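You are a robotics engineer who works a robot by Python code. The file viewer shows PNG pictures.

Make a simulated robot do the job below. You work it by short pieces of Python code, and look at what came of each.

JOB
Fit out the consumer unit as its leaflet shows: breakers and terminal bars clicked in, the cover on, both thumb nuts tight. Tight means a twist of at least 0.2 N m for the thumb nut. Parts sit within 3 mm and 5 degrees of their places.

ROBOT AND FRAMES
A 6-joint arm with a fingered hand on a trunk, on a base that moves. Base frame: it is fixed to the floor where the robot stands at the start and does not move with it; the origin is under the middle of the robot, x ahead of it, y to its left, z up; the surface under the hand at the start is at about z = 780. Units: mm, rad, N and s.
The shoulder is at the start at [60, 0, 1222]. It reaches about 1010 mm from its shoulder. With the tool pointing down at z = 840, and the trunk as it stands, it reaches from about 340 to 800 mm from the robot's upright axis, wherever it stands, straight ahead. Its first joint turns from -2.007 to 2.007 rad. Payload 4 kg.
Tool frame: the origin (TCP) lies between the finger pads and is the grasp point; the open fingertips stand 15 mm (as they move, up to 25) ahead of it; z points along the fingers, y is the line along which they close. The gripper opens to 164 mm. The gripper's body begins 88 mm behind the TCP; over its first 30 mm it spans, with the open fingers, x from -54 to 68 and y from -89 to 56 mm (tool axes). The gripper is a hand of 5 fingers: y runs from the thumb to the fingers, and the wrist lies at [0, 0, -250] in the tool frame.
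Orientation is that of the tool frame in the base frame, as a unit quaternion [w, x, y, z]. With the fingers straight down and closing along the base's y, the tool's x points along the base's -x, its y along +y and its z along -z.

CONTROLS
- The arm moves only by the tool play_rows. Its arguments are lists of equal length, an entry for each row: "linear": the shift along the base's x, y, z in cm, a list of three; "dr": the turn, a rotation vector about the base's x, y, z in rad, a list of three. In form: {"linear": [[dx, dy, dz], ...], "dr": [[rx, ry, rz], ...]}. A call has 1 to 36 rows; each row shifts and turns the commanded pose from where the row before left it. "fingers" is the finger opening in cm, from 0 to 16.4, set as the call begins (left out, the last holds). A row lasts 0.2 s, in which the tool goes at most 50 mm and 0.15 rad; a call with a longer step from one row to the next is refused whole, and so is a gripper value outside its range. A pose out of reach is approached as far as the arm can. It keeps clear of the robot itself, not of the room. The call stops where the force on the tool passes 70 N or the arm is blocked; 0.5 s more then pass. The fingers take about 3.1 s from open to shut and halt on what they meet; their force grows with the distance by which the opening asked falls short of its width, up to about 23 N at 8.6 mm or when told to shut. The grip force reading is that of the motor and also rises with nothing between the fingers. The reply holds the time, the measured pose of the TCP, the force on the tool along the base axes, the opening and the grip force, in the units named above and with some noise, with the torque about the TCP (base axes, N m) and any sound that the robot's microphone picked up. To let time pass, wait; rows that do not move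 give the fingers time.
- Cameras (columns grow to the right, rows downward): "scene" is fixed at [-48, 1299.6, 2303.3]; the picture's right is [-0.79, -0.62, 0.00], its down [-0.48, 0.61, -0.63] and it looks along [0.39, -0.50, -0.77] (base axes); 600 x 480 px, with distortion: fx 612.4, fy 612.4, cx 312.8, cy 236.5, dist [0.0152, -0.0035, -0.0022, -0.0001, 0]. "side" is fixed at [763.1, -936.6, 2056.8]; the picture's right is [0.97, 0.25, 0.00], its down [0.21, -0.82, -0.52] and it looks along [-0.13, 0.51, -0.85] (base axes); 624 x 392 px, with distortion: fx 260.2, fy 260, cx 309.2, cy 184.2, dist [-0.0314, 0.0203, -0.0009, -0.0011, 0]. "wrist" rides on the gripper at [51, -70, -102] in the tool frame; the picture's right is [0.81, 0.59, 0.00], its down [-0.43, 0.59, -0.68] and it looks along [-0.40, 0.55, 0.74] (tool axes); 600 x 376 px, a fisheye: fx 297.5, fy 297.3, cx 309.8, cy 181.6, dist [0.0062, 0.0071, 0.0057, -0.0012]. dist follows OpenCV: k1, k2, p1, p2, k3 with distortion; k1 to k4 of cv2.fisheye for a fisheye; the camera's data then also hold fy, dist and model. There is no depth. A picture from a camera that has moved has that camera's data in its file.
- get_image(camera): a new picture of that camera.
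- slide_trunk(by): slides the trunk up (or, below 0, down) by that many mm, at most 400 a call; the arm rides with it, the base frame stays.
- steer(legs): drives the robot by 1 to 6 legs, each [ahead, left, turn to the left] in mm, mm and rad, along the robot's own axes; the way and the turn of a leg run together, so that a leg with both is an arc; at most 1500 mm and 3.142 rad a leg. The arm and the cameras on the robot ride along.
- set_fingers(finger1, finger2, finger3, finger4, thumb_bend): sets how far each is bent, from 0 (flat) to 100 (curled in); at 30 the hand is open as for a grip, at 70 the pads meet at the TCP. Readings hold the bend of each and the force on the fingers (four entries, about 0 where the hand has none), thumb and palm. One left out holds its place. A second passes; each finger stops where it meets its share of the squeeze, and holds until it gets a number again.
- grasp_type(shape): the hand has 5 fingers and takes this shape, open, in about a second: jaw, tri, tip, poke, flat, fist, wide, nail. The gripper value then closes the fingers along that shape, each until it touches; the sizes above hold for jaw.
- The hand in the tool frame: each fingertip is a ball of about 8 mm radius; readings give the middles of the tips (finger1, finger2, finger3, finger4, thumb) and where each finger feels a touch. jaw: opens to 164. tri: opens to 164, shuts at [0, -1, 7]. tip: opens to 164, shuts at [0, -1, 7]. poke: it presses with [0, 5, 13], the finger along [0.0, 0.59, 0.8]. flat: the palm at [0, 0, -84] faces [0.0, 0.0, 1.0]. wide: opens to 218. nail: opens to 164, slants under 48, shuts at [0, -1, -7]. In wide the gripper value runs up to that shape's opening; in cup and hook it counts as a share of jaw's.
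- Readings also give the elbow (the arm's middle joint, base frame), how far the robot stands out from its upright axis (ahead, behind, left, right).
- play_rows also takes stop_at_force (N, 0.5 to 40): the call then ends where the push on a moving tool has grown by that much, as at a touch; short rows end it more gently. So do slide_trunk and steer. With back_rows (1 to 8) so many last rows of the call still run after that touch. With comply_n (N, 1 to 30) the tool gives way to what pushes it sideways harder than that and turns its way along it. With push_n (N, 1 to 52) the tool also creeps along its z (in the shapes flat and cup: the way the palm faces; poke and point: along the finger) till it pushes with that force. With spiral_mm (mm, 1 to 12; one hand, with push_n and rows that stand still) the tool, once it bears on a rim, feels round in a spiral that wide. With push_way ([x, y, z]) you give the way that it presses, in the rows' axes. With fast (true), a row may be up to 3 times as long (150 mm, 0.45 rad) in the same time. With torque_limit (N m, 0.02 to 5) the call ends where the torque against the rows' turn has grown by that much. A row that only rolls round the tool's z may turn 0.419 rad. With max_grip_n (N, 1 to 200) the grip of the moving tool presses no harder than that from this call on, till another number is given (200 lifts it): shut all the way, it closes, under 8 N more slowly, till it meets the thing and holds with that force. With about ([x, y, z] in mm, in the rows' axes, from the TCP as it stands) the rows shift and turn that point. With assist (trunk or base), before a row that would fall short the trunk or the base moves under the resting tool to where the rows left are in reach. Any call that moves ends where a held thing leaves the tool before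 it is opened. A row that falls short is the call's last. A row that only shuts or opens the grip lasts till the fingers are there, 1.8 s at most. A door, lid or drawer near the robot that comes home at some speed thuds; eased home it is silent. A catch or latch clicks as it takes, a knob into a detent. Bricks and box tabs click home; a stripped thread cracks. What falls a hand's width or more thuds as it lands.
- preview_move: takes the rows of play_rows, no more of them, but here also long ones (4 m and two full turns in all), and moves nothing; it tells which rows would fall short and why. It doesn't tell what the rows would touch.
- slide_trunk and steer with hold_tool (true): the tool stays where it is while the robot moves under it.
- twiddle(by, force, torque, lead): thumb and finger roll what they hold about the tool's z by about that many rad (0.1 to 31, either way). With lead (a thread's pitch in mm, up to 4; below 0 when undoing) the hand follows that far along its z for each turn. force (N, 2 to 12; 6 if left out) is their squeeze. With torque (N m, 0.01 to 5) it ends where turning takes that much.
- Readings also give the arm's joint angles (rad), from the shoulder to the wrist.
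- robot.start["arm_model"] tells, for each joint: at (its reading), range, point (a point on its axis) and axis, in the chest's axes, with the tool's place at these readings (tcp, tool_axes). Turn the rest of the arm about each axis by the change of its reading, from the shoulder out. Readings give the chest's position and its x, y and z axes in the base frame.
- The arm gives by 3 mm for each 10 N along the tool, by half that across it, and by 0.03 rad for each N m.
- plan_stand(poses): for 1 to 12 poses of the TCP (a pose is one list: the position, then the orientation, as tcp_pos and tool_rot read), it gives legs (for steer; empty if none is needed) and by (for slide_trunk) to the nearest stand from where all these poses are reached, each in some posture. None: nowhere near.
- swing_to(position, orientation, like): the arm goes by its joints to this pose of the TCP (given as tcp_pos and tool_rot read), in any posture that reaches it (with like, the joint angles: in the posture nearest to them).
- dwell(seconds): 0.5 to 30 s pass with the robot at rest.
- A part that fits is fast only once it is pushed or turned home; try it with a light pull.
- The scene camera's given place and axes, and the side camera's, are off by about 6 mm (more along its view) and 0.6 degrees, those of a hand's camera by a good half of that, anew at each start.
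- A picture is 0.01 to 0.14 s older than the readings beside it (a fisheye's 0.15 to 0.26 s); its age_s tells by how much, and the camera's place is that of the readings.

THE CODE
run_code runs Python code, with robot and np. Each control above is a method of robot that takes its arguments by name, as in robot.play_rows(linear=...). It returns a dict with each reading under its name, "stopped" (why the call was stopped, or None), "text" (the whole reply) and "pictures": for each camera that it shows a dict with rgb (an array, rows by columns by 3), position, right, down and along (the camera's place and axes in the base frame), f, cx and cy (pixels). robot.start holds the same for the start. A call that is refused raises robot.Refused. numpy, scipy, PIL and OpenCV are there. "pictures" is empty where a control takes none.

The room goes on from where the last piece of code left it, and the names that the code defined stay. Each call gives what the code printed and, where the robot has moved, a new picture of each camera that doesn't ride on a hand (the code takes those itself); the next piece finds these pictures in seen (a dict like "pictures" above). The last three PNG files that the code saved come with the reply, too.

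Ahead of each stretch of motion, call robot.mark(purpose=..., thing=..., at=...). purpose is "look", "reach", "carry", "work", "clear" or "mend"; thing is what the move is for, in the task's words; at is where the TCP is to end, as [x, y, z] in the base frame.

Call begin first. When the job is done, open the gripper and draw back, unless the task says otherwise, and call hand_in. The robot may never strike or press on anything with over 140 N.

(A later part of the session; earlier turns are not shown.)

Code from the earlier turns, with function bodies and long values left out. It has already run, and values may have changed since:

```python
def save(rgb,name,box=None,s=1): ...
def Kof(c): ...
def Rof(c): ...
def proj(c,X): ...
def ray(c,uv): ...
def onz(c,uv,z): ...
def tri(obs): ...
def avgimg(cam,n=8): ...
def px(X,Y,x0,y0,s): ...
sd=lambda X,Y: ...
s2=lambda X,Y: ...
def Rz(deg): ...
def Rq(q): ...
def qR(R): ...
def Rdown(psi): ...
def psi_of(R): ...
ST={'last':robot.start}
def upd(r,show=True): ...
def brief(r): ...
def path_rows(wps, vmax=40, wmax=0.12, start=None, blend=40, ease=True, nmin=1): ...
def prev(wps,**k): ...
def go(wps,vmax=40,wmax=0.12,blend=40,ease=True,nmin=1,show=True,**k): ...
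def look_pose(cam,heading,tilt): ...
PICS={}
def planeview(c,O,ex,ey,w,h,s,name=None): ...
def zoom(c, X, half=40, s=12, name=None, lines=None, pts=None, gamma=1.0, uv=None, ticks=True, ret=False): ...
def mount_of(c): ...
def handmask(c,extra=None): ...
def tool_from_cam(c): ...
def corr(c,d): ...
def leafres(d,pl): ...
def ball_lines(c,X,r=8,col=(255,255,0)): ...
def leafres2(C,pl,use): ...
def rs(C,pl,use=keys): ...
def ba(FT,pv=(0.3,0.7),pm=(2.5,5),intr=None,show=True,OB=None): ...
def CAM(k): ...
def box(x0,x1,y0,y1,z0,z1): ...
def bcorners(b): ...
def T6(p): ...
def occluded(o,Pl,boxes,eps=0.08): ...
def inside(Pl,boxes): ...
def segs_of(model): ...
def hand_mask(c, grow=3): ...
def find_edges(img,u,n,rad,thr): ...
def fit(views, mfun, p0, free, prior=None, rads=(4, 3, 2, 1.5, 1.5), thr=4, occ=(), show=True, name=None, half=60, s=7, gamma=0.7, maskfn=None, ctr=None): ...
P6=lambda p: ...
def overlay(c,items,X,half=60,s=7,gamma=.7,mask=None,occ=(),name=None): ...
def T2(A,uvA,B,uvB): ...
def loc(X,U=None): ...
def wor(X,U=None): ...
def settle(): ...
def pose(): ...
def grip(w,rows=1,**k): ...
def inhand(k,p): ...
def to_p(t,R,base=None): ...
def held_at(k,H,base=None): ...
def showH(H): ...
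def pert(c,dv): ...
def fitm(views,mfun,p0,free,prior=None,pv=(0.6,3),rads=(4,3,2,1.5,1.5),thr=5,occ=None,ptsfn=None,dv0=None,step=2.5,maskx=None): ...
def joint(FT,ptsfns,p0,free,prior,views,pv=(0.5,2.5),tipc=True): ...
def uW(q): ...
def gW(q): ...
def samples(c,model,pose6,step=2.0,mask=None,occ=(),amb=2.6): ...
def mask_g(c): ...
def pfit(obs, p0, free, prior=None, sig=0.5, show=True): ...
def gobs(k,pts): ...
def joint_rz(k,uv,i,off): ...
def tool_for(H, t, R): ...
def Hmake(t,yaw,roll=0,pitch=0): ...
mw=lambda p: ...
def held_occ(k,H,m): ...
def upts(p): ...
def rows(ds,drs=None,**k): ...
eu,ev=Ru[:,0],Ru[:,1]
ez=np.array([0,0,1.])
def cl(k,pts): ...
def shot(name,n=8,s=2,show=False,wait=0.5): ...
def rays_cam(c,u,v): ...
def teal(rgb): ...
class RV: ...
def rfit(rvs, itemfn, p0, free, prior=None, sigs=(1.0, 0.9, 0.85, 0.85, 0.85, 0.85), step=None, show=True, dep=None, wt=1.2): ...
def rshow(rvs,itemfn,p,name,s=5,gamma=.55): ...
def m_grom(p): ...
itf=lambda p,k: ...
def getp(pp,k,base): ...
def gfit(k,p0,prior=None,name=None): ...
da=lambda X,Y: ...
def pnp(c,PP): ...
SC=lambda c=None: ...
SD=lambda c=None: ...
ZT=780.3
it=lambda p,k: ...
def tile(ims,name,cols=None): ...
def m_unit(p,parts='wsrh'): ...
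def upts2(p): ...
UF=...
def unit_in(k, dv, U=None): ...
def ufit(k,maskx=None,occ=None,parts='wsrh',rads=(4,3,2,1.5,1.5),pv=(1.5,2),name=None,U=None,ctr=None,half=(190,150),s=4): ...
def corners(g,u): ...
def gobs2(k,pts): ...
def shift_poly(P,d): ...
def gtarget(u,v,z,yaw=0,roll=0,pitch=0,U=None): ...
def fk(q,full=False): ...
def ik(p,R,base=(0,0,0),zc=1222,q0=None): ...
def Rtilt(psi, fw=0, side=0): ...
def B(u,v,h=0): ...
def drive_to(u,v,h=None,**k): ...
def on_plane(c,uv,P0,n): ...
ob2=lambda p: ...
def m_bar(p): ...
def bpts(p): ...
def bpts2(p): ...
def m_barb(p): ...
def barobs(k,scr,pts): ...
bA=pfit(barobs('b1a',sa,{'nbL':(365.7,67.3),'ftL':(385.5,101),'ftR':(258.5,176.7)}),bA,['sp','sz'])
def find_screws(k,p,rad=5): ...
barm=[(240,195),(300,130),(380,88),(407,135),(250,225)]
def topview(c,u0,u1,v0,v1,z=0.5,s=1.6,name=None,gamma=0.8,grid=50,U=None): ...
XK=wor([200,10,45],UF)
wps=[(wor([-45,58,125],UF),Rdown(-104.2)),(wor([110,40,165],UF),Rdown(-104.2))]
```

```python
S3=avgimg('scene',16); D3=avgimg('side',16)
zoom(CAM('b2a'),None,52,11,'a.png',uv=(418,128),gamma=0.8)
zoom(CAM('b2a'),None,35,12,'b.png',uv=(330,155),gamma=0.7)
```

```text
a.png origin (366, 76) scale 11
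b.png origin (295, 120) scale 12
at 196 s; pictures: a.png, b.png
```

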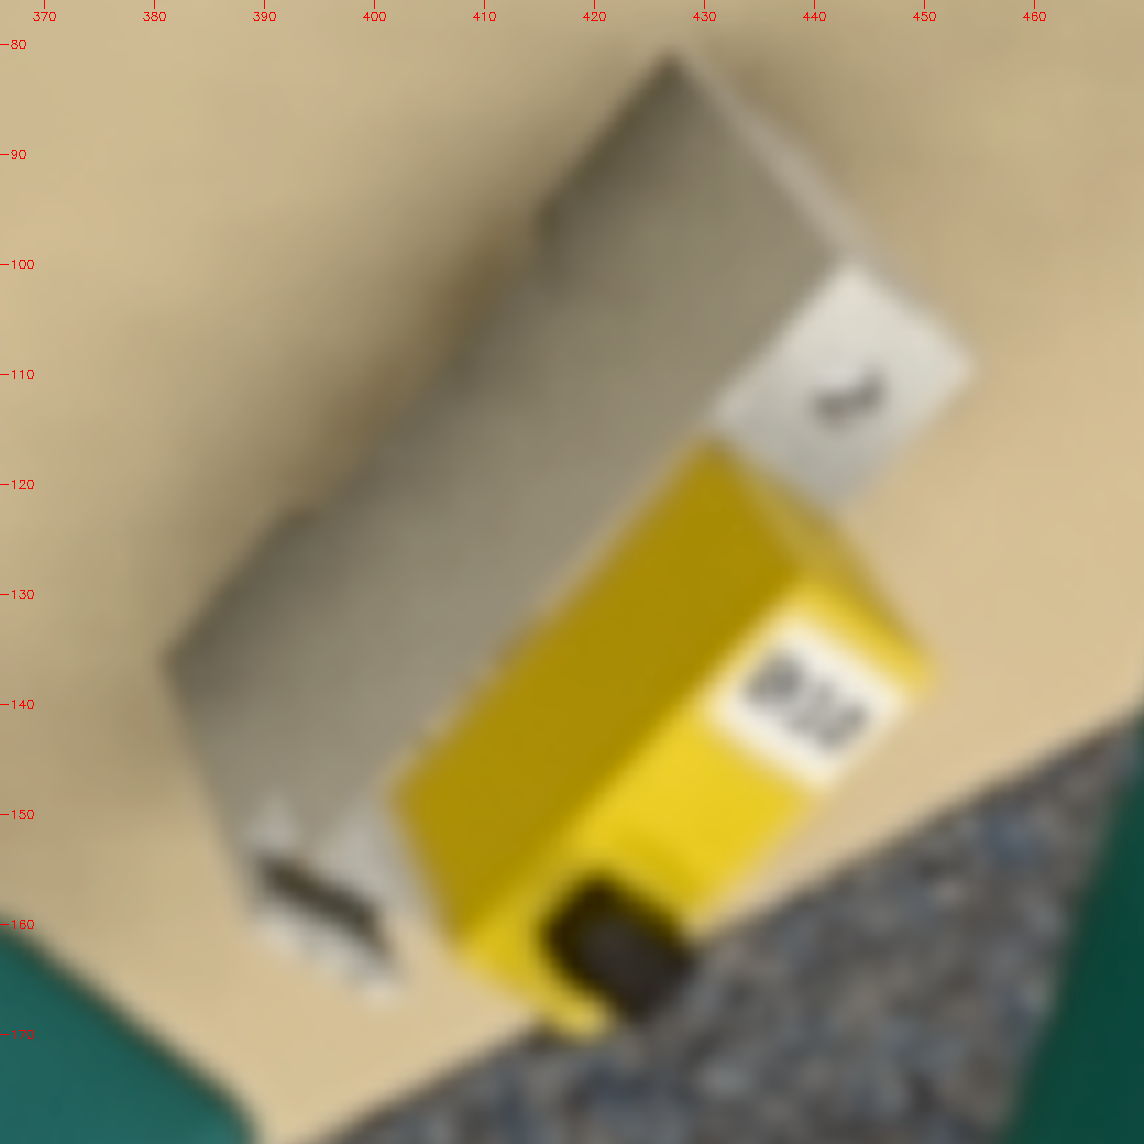

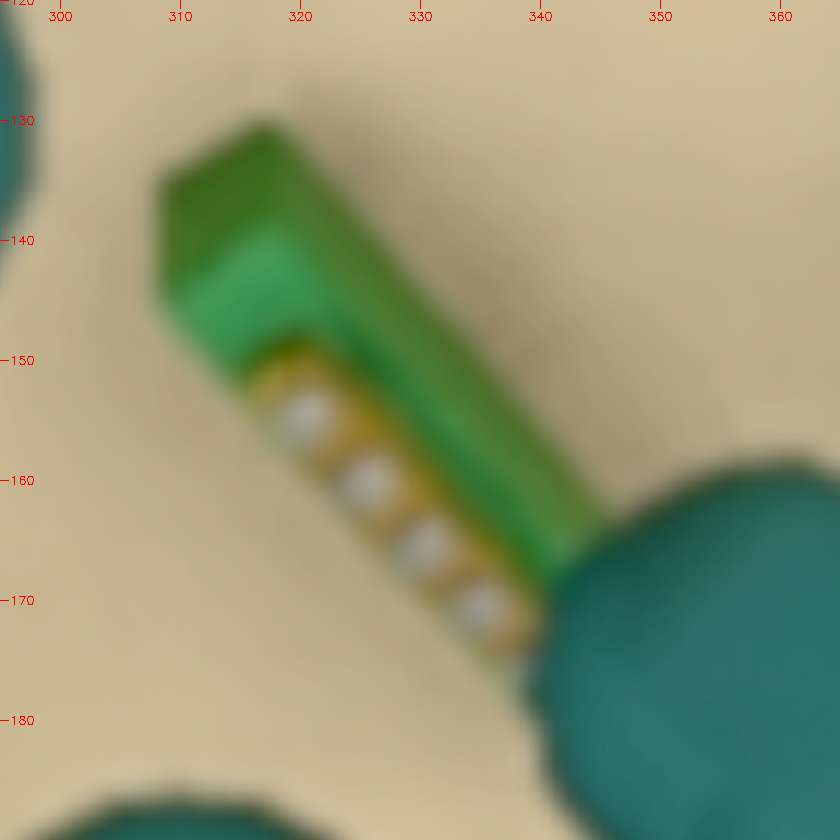

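```python
def kpts(p):
    L,W,H,G,nf,nb=p['L']/2,p['W']/2,p['H'],p['G'],p['nf'],p['nb']
    d={}
    for s,nm in((1,'p'),(-1,'m')):
        d.update({'bb'+nm:(L,s*W,0),'fb'+nm:(-L,s*W,0),'bs'+nm:(L,s*W,H),'fs'+nm:(-L,s*W,H),'bn'+nm:(nb,s*W,H),'fn'+nm:(nf,s*W,H),'bt'+nm:(nb,s*W,G),'ft'+nm:(nf,s*W,G),'br'+nm:(p['rb'],s*W,0),'fr'+nm:(p['rf'],s*W,0)})
    return d
def kobs(*items):
    def f(p):
        d=kpts(p); return [(k,d[n],uv) for k,pts in items for n,uv in pts.items()]
    return f
X=wor([840,268,0.5],UF)
k0=dict(x=X[0],y=X[1],z=ZT,yaw=-104.2+208,L=85,W=17.6,H=46,G=66,nf=-22,nb=22,rb=18,rf=-18)
yo={'bbp':(427.3,80.3),'fbp':(380.3,135.8),'bsp':(443.3,99.3),'bsm':(455,109.5),'fsp':(388,158.5),'fsm':(401,168.5),'bnp':(430.3,115.3),'fnp':(401,148.5),'btp':(439.3,127.5),'btm':(452,137.5),'ftp':(407,163),'ftm':(419.5,172),'brp':(415,95.5),'frp':(392,122.3)}
KY=pfit(kobs(('b2a',yo)),k0,['x','y','yaw','L','W','H','G','nf','nb','rb','rf'])
print(loc([KY['x'],KY['y'],ZT],UF),KY['yaw']-UF['yaw'])
t,R=T6(P6(KY))
for n in ['fsp','fsm']: print(loc(t+R@kpts(KY)[n],UF))
X=wor([940,275,0.5],UF); gb0=dict(bA); gb0.update(x=X[0],y=X[1],z=ZT,yaw=-14,roll=0,pitch=0)
# local +x = back; +y = left
GB=pfit(barobs('b2a',[None]*4+[(335,170.5),(330.5,165.5),(325.7,160.2),(320.7,154.7)],{'nbR':(317,129.8),'fbR':(308,135.3),'ftR':(308,145.3),'ntR':(317.7,139)}),gb0,['x','y','yaw'])
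print(loc([GB['x'],GB['y'],ZT],UF),GB['yaw']-UF['yaw'])
```

```text
pfit x=621.17(0.38) y=-814.77(0.23) yaw=98.99(0.28) L=81.30(0.46) W=17.87(0.40) H=43.55(0.55) G=67.42(0.56) nf=-22.61(0.38) nb=22.22(0.35) rb=19.65(0.59) rf=-19.56(0.62) res [0.1, 0.0, -0.1, 0.2, -0.0, 0.5, 0.6, 0.1, 0.6, 1.8, 0.4, -1.2, 0.1, -0.9, -0.9, -0.7, 0.1, 0.9, 0.2, 0.2, -0.7, 0.3, 0.0, -1.1, -0.2, -0.2, -0.0, -0.0]
[842.74 275.56   0.49] 203.1943797398169
[883.62 283.36  44.04]
[876.59 299.78  44.04]
pfit x=601.60(0.23) y=-911.34(0.44) yaw=-13.34(0.72) res [0.2, -0.0, -0.0, -0.1, -0.1, -0.1, -0.2, -0.1, 1.1, -0.8, -1.0, 0.8, -0.9, 0.7, 1.0, -0.3]
[941.16 280.27   0.49] 90.85619377551532
at 196 s; pictures: none, as the robot has not moved
```

```python
psi=GB['yaw']-180; Rt=Rdown(psi); XG=np.array([GB['x'],GB['y'],ZT])
tg=XG-10*Rt[:,0]-0.5*Rt[:,1]+[0,0,52]
print(psi,loc(tg,UF))
wps=[(wor([925,230,155],UF),Rdown(-160)),(tg+[0,0,55],Rt),(tg,Rt)]
prev(wps)
r=go(wps,vmax=35,wmax=0.14,fingers=3.0)
shot('b2b',show=True)
overlay('b2b',[(m_bar(GB),P6(GB))],XG+[0,0,10],95,6,0.7,name='a.png')
```

```text
-193.34388008484163 [940.81 270.27  52.49]
16 rows: every row is in reach
fingertips at the last pose, as now bent (base frame): [[710.0, -899.0, 844.0], [601.0, -930.0, 827.0], [574.0, -924.0, 826.0], [491.0, -847.0, 844.0], [597.0, -885.0, 827.0]]
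t 199.7 tcp [ 591.9 -908.2  833.4] psi 166.9 z [-0. -0. -1.] F [ 0.3 -0.5  0.1] M [0.05 0.01 0.02] open 28.5 grip 0.1 ff [0.1, 0.1, 0.1, 0.0, 0.0, 0.0] stop None
   >> joints allow a turn about the tool's z of: [1.745, -4.014]
t 200.2 tcp [ 591.9 -908.2  833.3] psi 166.9 z [-0. -0. -1.] F [ 0.5  0.  -0.4] M [ 0.02  0.03 -0.03] open 28.5 grip 0.1 ff [0.0, 0.1, 0.0, 0.0, 0.1, 0.0] stop None
   >> mean force: [0.21, 0.28, 0.23]
b2b rest tcp [ 592.86 -906.98  833.69] psi 166.87 z [-0.7 -2.5]
at 200 s; pictures: scene, side, b2b.png, a.png
```

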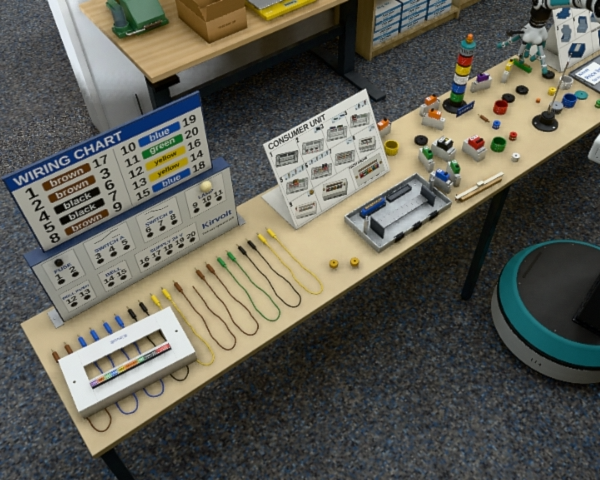

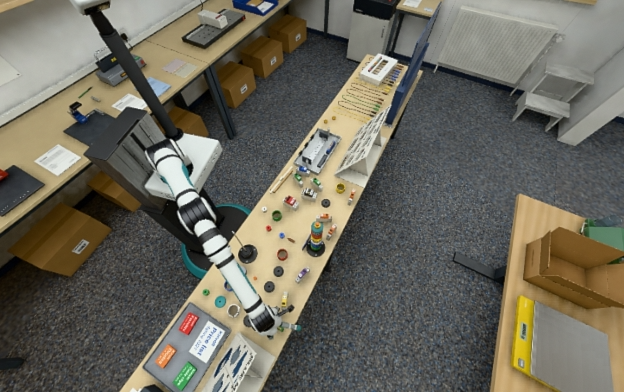

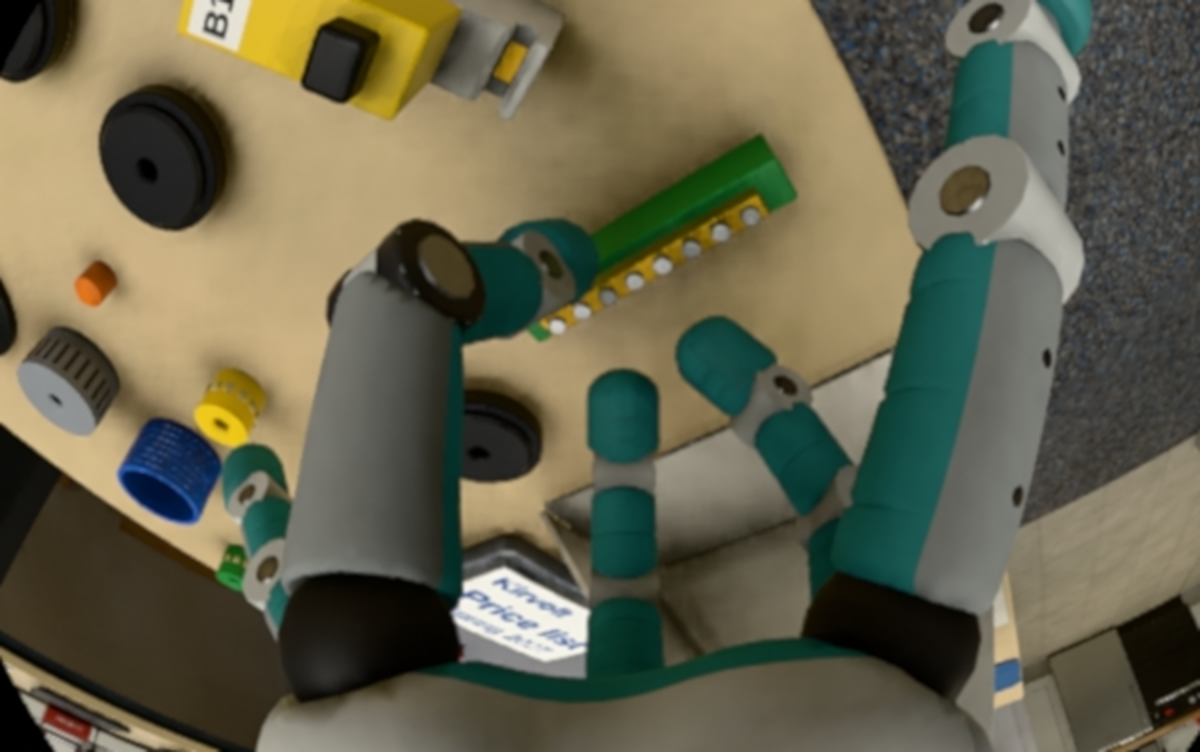

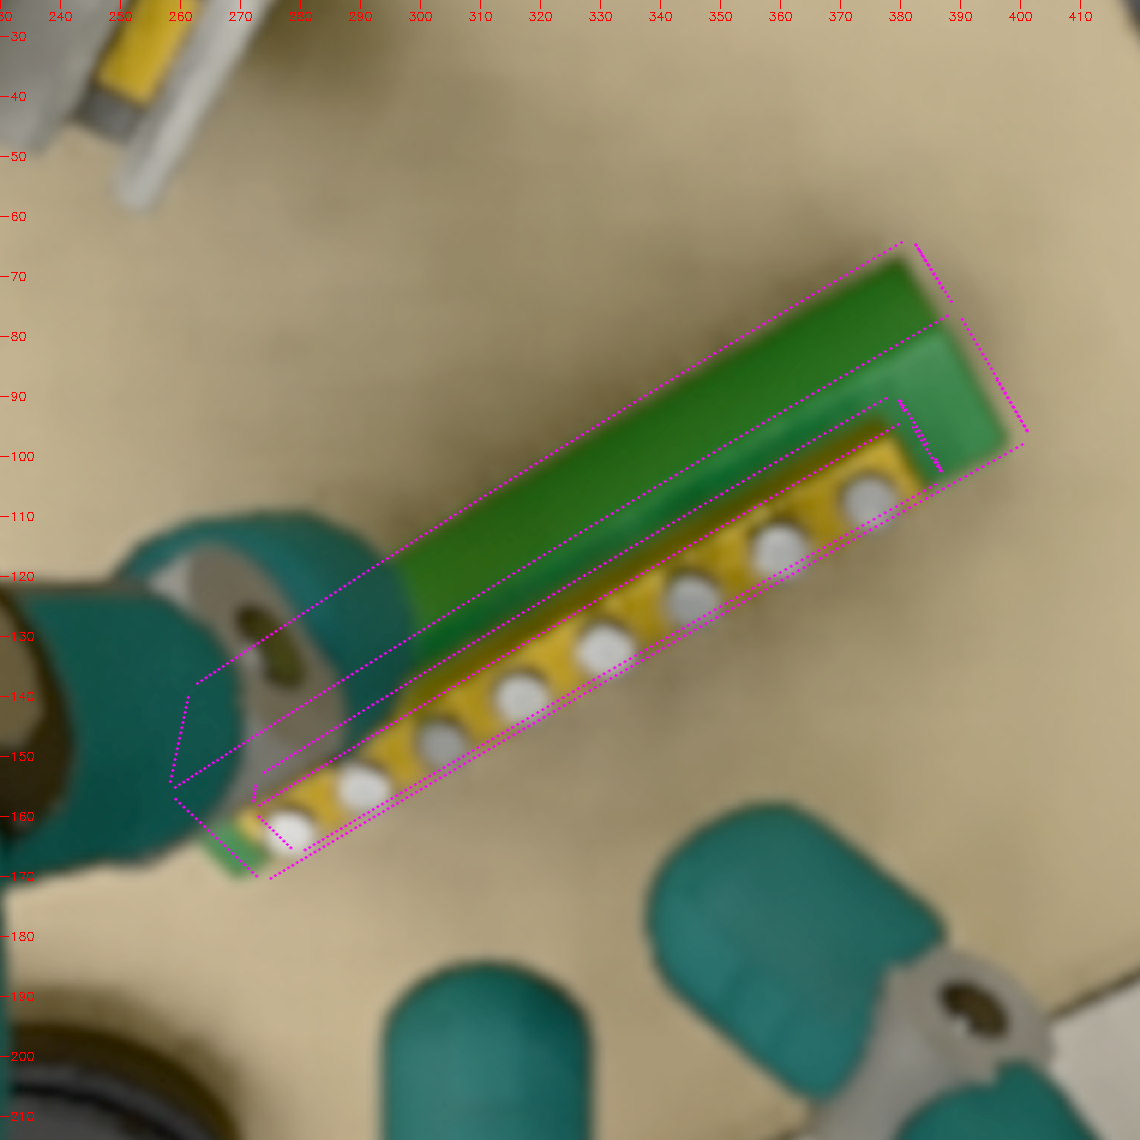

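```python
sg=[(374.8,107),(359.8,116),(345,124.2),(331,132.3),(317,140.2),(303.5,148),(290.7,155.5),(278.3,162.7)]
GB=pfit(barobs('b2b',sg,{'nbL':(380.3,66.8),'ftL':(398.5,97.3),'ftR':(269.5,170.8)}),GB,['x','y','yaw']); pfit(barobs('b2b',sg,{'nbL':(380.3,66.8),'ftL':(398.5,97.3),'ftR':(269.5,170.8)}),GB,['x','y','yaw','z'])
Hh=inhand('b2b',GB); showH(Hh)
p,R_=pose()
print(loc(p,UF), loc(onz(CAM('b2b'),(253,59),UF['z']+44),UF), loc(onz(CAM('b2b'),(282,8),UF['z']+44),UF))
d=R_@(Hh[0]-[9,0.3,20.5]); print(d)
```

```text
pfit x=599.68(0.09) y=-910.80(0.09) yaw=-14.13(0.19) res [-0.1, 0.3, -0.1, -0.4, 0.1, -0.4, -0.3, -0.4, -0.2, -0.3, -0.1, -0.4, -0.1, -0.4, -0.1, -0.4, -0.9, -1.0, 0.5, 2.4, 1.1, 1.1]
pfit x=599.81(0.19) y=-910.65(0.22) yaw=-14.12(0.19) z=780.62(0.43) res [0.0, 0.2, 0.0, -0.4, 0.1, -0.4, -0.3, -0.4, -0.2, -0.3, -0.1, -0.4, -0.2, -0.3, -0.2, -0.3, -0.8, -1.2, 0.7, 2.3, 1.0, 1.2]
in hand t [ 7.52  2.03 53.39] rot(deg) [178.99   0.15  -0.01]
[939.09 270.73  53.88] [882.25 281.97  44.  ] [872.54 304.25  44.  ]
[ -1.86  -1.43 -32.89]
at 200 s; pictures: none, as the robot has not moved
```

```python
r=go([(p+d,Rdown(GB['yaw']-180))],vmax=12,stop_at_force=3)
if not r['stopped']:
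    r=grip(0.6); print(r['fingertips'])
shot('b2c',show=False)
gq=dict(GB); sg=find_screws('b2c',gq,6); print(np.array(sg).tolist())
overlay('b2c',[(m_bar(GB),P6(GB))],XG+[0,0,10],95,6,0.7,name='a.png')
```

```text
t 202.1 tcp [ 591.1 -910.3  801.5] psi 166.0 z [-0.  0. -1.] F [ 0.5 -0.3  0.6] M [-0.01  0.02  0.02] open 28.5 grip 0.0 ff [0.1, 0.0, 0.0, 0.0, 0.0, 0.0] stop None
   >> joints allow a turn about the tool's z of: [1.745, -4.014]
t 203.4 tcp [ 590.3 -909.1  799.2] psi 166.0 z [-0.  0. -1.] F [ 0.3  0.  -0.5] M [0.04 0.02 0.  ] open 13.6 grip 20.1 ff [0.0, 9.7, 9.4, 0.1, 17.1, 0.0] stop None
   >> mean force: [-0.14, -0.09, 0.32] | touch: [-, [5.9, 6.4, 5.9], [-5.9, 5.8, 6.1], -, [-0.8, -8.7, 6.0]] | joints allow a turn about the tool's z of: [1.745, -4.014]
[[102.5, -34.6, -1.4], [7.4, 10.7, 6.2], [-6.3, 10.8, 6.0], [-104.4, -34.7, -2.7], [0.2, -13.8, 5.2]]
t 203.9 tcp [ 590.3 -909.1  799.3] psi 166.0 z [-0.  0. -1.] F [-0.8 -0.9  0.1] M [-0.01  0.01  0.  ] open 13.7 grip 19.8 ff [0.0, 10.6, 10.3, 0.0, 18.6, 0.0] stop None
   >> mean force: [0.41, 0.0, -0.1] | touch: [-, [5.6, 5.2, 6.3], [-6.4, 5.9, 6.3], -, [0.0, -8.8, 6.6]]
b2c rest tcp [ 590.01 -908.3   798.88] psi 165.95 z [-3.2  0.7]
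[[391.2, 141.1], [372.6, 151.1], [355.2, 161.9], [337.3, 171.6], [320.4, 181.0], [304.4, 189.7], [289.2, 198.0], [274.2, 206.0]]
at 204 s; pictures: scene, side, a.png
```

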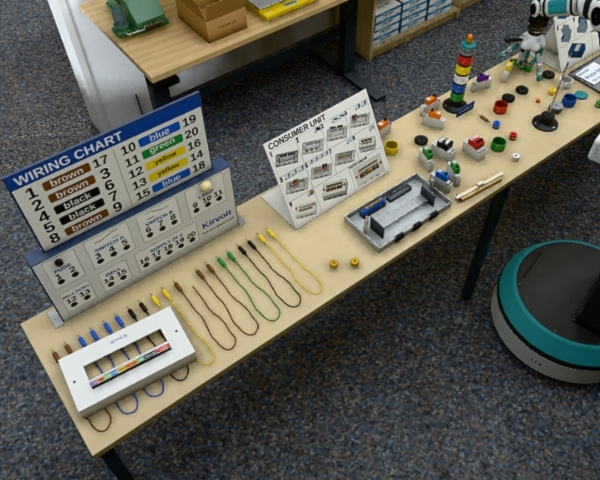

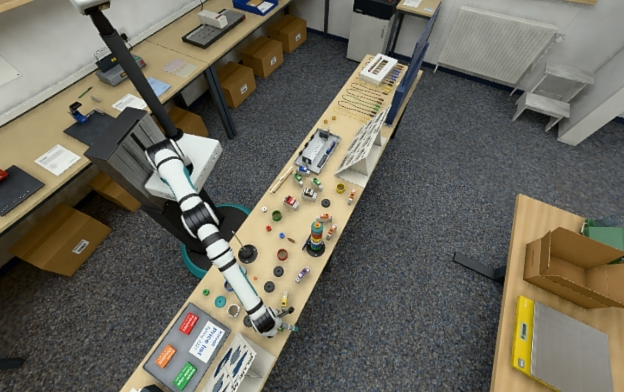

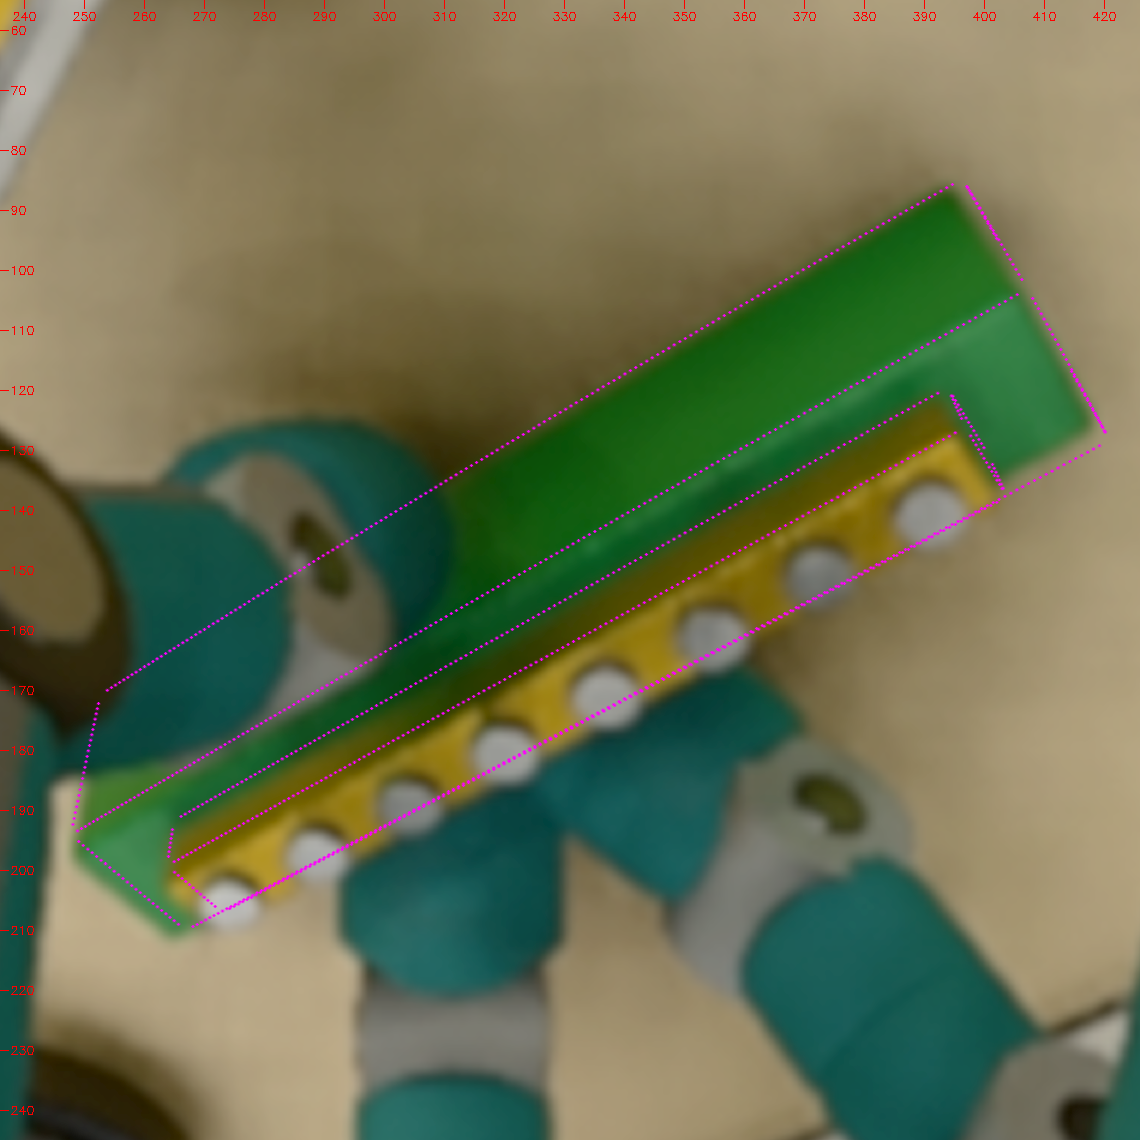

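```python
GBh=pfit(barobs('b2c',sg,{'nbL':(394.7,86.3),'ftL':(419,126),'ftR':(265,211.7),'ntR':(248,196.5)}),GB,['x','y','yaw','roll','pitch'],prior=dict(roll=2,pitch=1))
HG=inhand('b2c',GBh); showH(HG)
p,R_=pose()
C2=np.array([535,-445]); bl=loc(list(ST['last']['robot x, y, heading'][:2])+[0],UF)
t,R=gtarget(57.8,60.05,18+7); pt,Rt=tool_for(HG,t,R); le=loc(pt,UF)
e=wor([le[0]+bl[0]-C2[0],le[1]+bl[1]-C2[1],140],UF)
wps=[(p+[0,0,50]+3*eu,R_),(wor([925,235,135],UF),Rdown(-185)),(wor([850,150,155],UF),Rdown(-135)),(wor([560,110,155],UF),Rt),(e,Rt)]
prev(wps,vmax=48,wmax=0.14)
robot.mark(purpose='carry', thing='green terminal bar to the right holder', at=(pt-[0,0,9]).tolist())
r=go(wps,vmax=48,wmax=0.14)
shot('k1',show=False,n=12,wait=0); save(PICS['k1']['rgb'],'a.png',None,3)
```

```text
pfit x=598.41(0.13) y=-910.45(0.25) yaw=-14.14(0.23) roll=2.22(0.66) pitch=1.29(0.27) res [-0.0, 0.1, 0.2, 0.3, -0.4, -0.6, 0.0, -0.7, 0.1, -0.8, 0.1, -0.7, 0.1, -0.7, 0.8, -0.8, -1.2, -0.9, -0.2, 2.8, 1.4, 0.5, -0.9, 0.8]
in hand t [ 8.74  0.05 18.55] rot(deg) [179.9    2.23   1.09]
25 rows: every row is in reach
fingertips at the last pose, as now bent (base frame): [[573.0, -18.0, 922.0], [592.0, -119.0, 915.0], [589.0, -133.0, 915.0], [528.0, -207.0, 915.0], [567.0, -120.0, 914.0]]
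t 210.4 tcp [ 580.1 -122.6  920.3] psi -104.1 z [ 0.04  0.01 -1.  ] F [ 0.3 -0.3  0. ] M [ 0.   -0.01  0.01] open 12.9 grip 18.0 ff [0.0, 10.3, 10.3, 0.0, 19.7, 0.0] stop None
   >> touch: [-, [6.6, 5.0, 5.8], [-7.2, 5.1, 6.0], -, [0.6, -9.9, 5.9]] | joints allow a turn about the tool's z of: [2.094, -3.665]
k1 rest tcp [ 578.51 -123.66  920.52] psi -104.18 z [42.1 11.9]
at 210 s; pictures: scene, side, a.png
```

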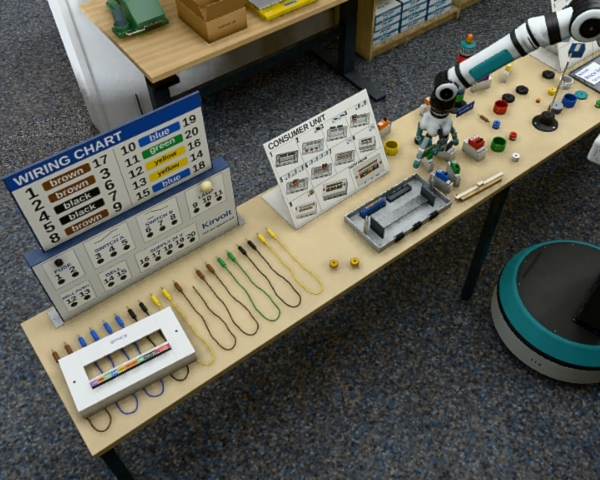

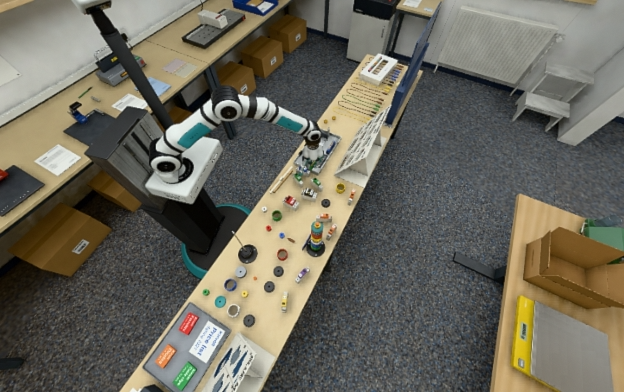

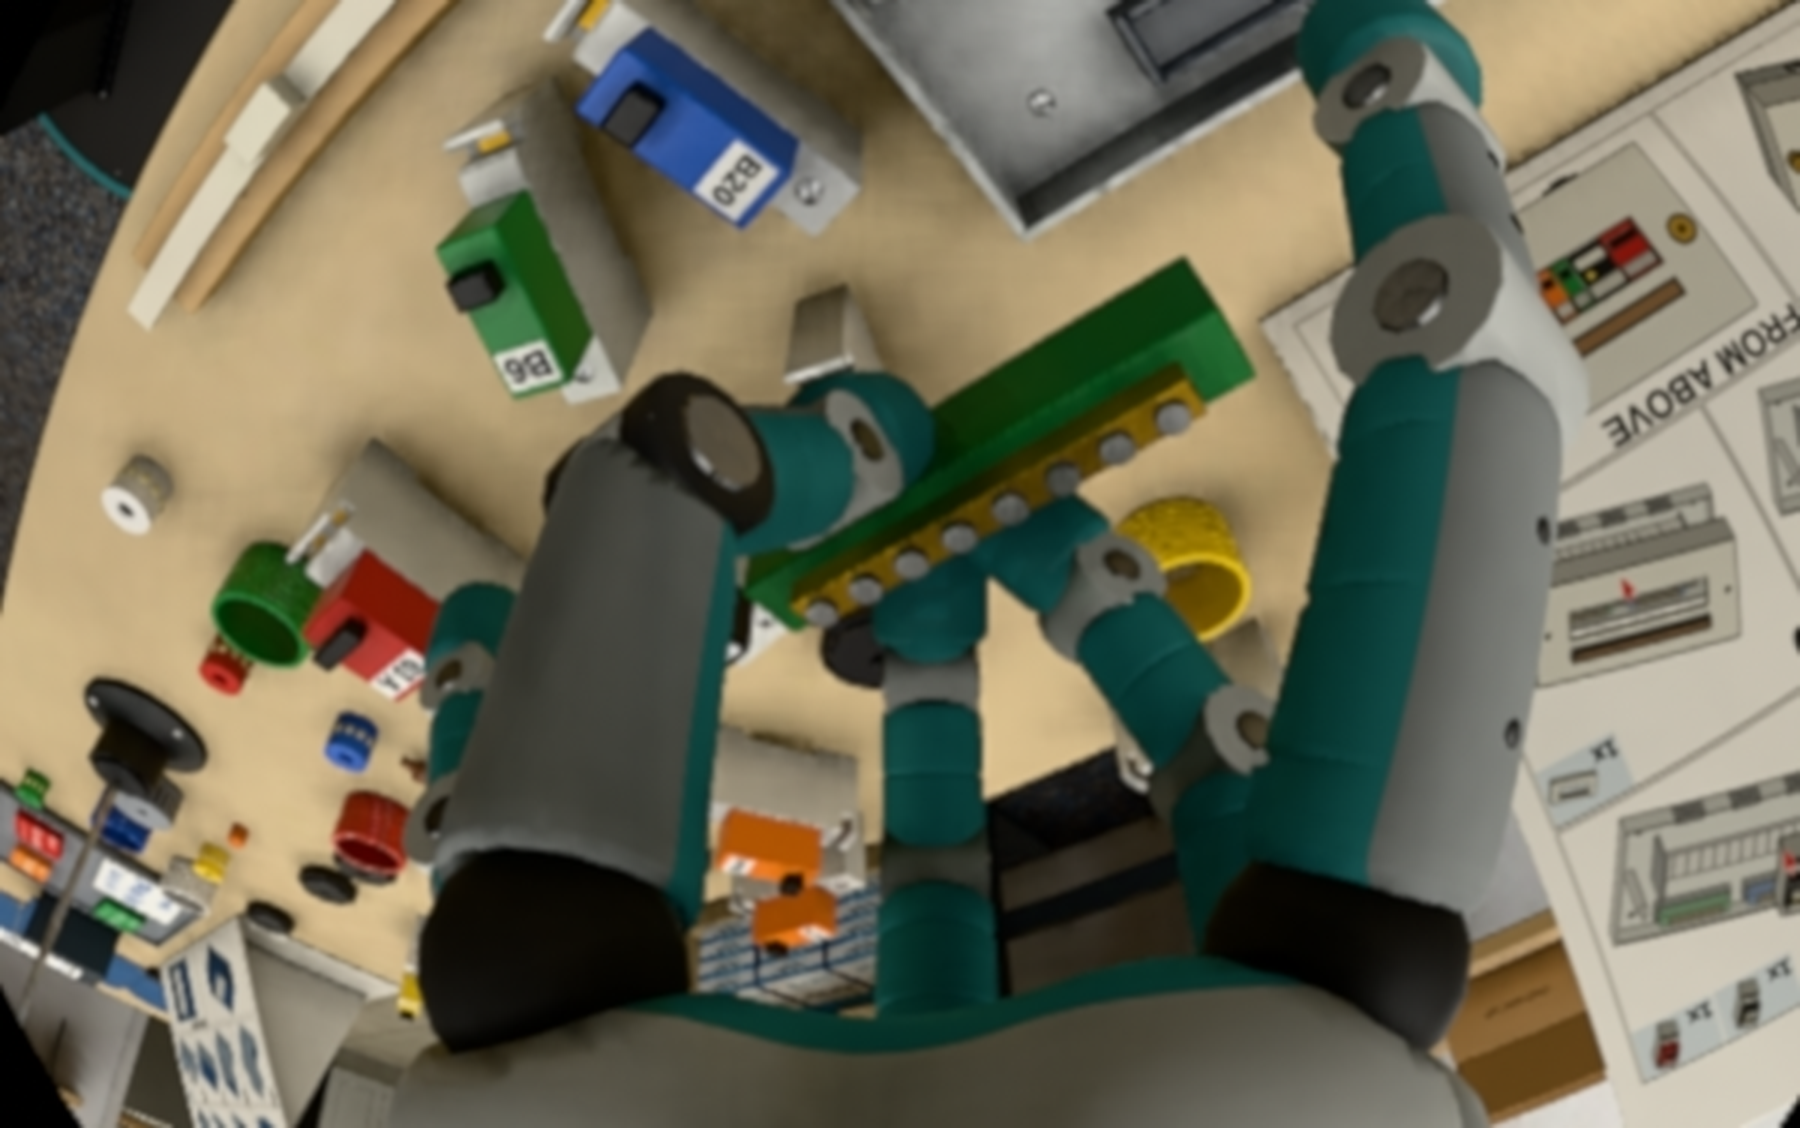

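```python
r=drive_to(*C2)
uf=ufit('b1f',[barm],rads=(4,3,2,1.5),pv=(2,2)); pf,Rf=tool_from_cam(CAM('b1f')); lf=loc(pf,uf); print('blue tcp',lf,psi_of(Rf),Rf[:,2])
Rt=Rtilt(-104.5,2.0)
pt=wor([lf[0]+115.6+9.4-0.6,lf[1]-0.5,lf[2]+9],UF)
r=go([(pt+[0,0,25],Rt),(pt,Rt)],vmax=25,blend=15)
shot('b2d',show=True)
```

```text
leg [ 21.1 112.8   0. ]
t 212.0 tcp [599.8 -11.4 919.8] psi -104.1 z [ 0.04  0.01 -1.  ] F [-1.  -1.  -0.2] M [-0.02  0.02 -0.02] open 13.0 grip 18.4 ff [0.0, 10.9, 10.5, 0.0, 20.4, 0.0] stop None
   >> touch: [-, [7.0, 5.0, 5.9], [-7.1, 5.2, 5.2], -, [0.3, -11.2, 6.6]]
[-6.3, -346.0, -0.002] [ 542.22 -447.73 -779.81]
n [491] cost 22.9 
    b1f [-0.49 -0.25  0.46 -0.15  1.75  0.44]
blue tcp [-57.46  60.57  33.65] -104.77575876610751 [ 0.04 -0.   -1.  ]
t 213.6 tcp [605.1 -10.3 822.3] psi -104.7 z [ 0.03 -0.01 -1.  ] F [-0.3  0.  -0.1] M [ 0.   -0.01  0.05] open 13.0 grip 18.8 ff [0.0, 11.2, 10.7, 0.1, 21.0, 0.1] stop None
   >> touch: [-, [7.5, 5.6, 6.7], [-7.5, 4.3, 6.2], -, [0.1, -8.6, 5.1]] | joints allow a turn about the tool's z of: [2.094, -3.84]
t 214.1 tcp [605.1 -10.3 822.7] psi -104.7 z [ 0.03 -0.01 -1.  ] F [-0.4  0.8 -0.4] M [-0.03 -0.05  0.  ] open 13.0 grip 18.1 ff [0.0, 11.2, 10.7, 0.0, 21.1, 0.0] stop None
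   >> mean force: [0.47, 0.33, -0.36] | touch: [-, [6.6, 4.7, 5.8], [-6.9, 4.6, 6.5], -, [0.0, -8.7, 6.1]]
b2d rest tcp [603.64 -10.3  823.08] psi -104.73 z [35.3 -5.9]
at 214 s; pictures: scene, side, b2d.png
```

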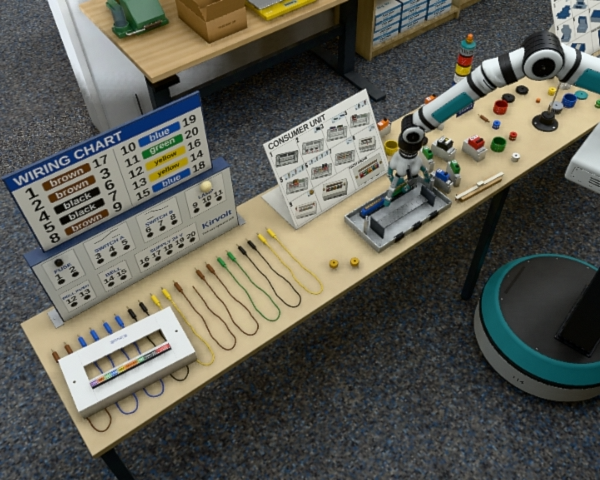

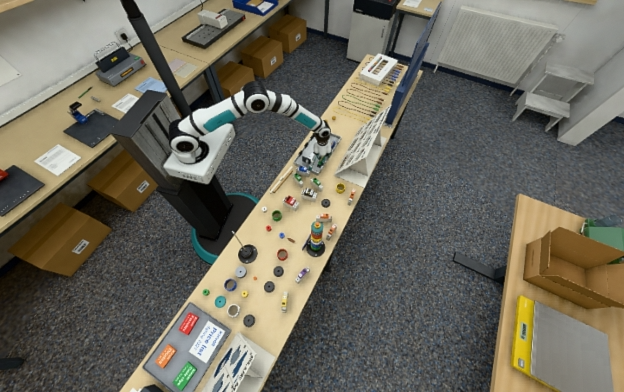

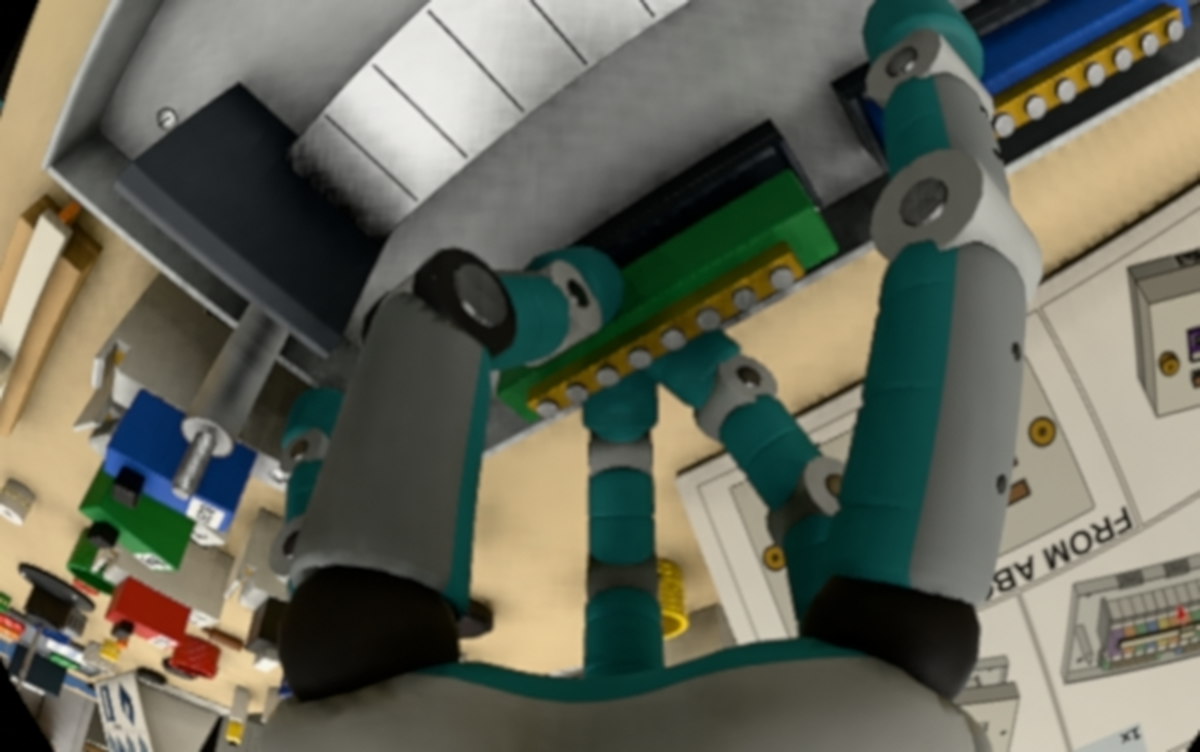

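```python
barm2=[(240,185),(300,130),(398,80),(425,128),(262,218)]
u=ufit('b2d',[barm2,[(0,90),(60,110),(150,170),(150,376),(0,376)],[(480,0),(600,0),(600,40),(500,85)]],rads=(5,4,3,2,1.5),pv=(2,2),name='c.png',ctr=wor([90,20,15],UF),half=(230,150))
print(loc(pose()[0],u),psi_of(pose()[1])-u['yaw'])
zoom(CAM('k1'),None,75,8,'a.png',uv=(215,70),gamma=0.8)
zoom(CAM('k1'),None,50,11,'b.png',uv=(135,190),gamma=0.8)
```

```text
n [373] cost 12.5 
    b2d [-0.14  0.42  0.33 -0.42  0.73  1.04]
[66.84 60.88 43.56] -0.5103288964615302
a.png origin (140, -5) scale 8
b.png origin (85, 140) scale 11
at 214 s; pictures: c.png, a.png, b.png
```

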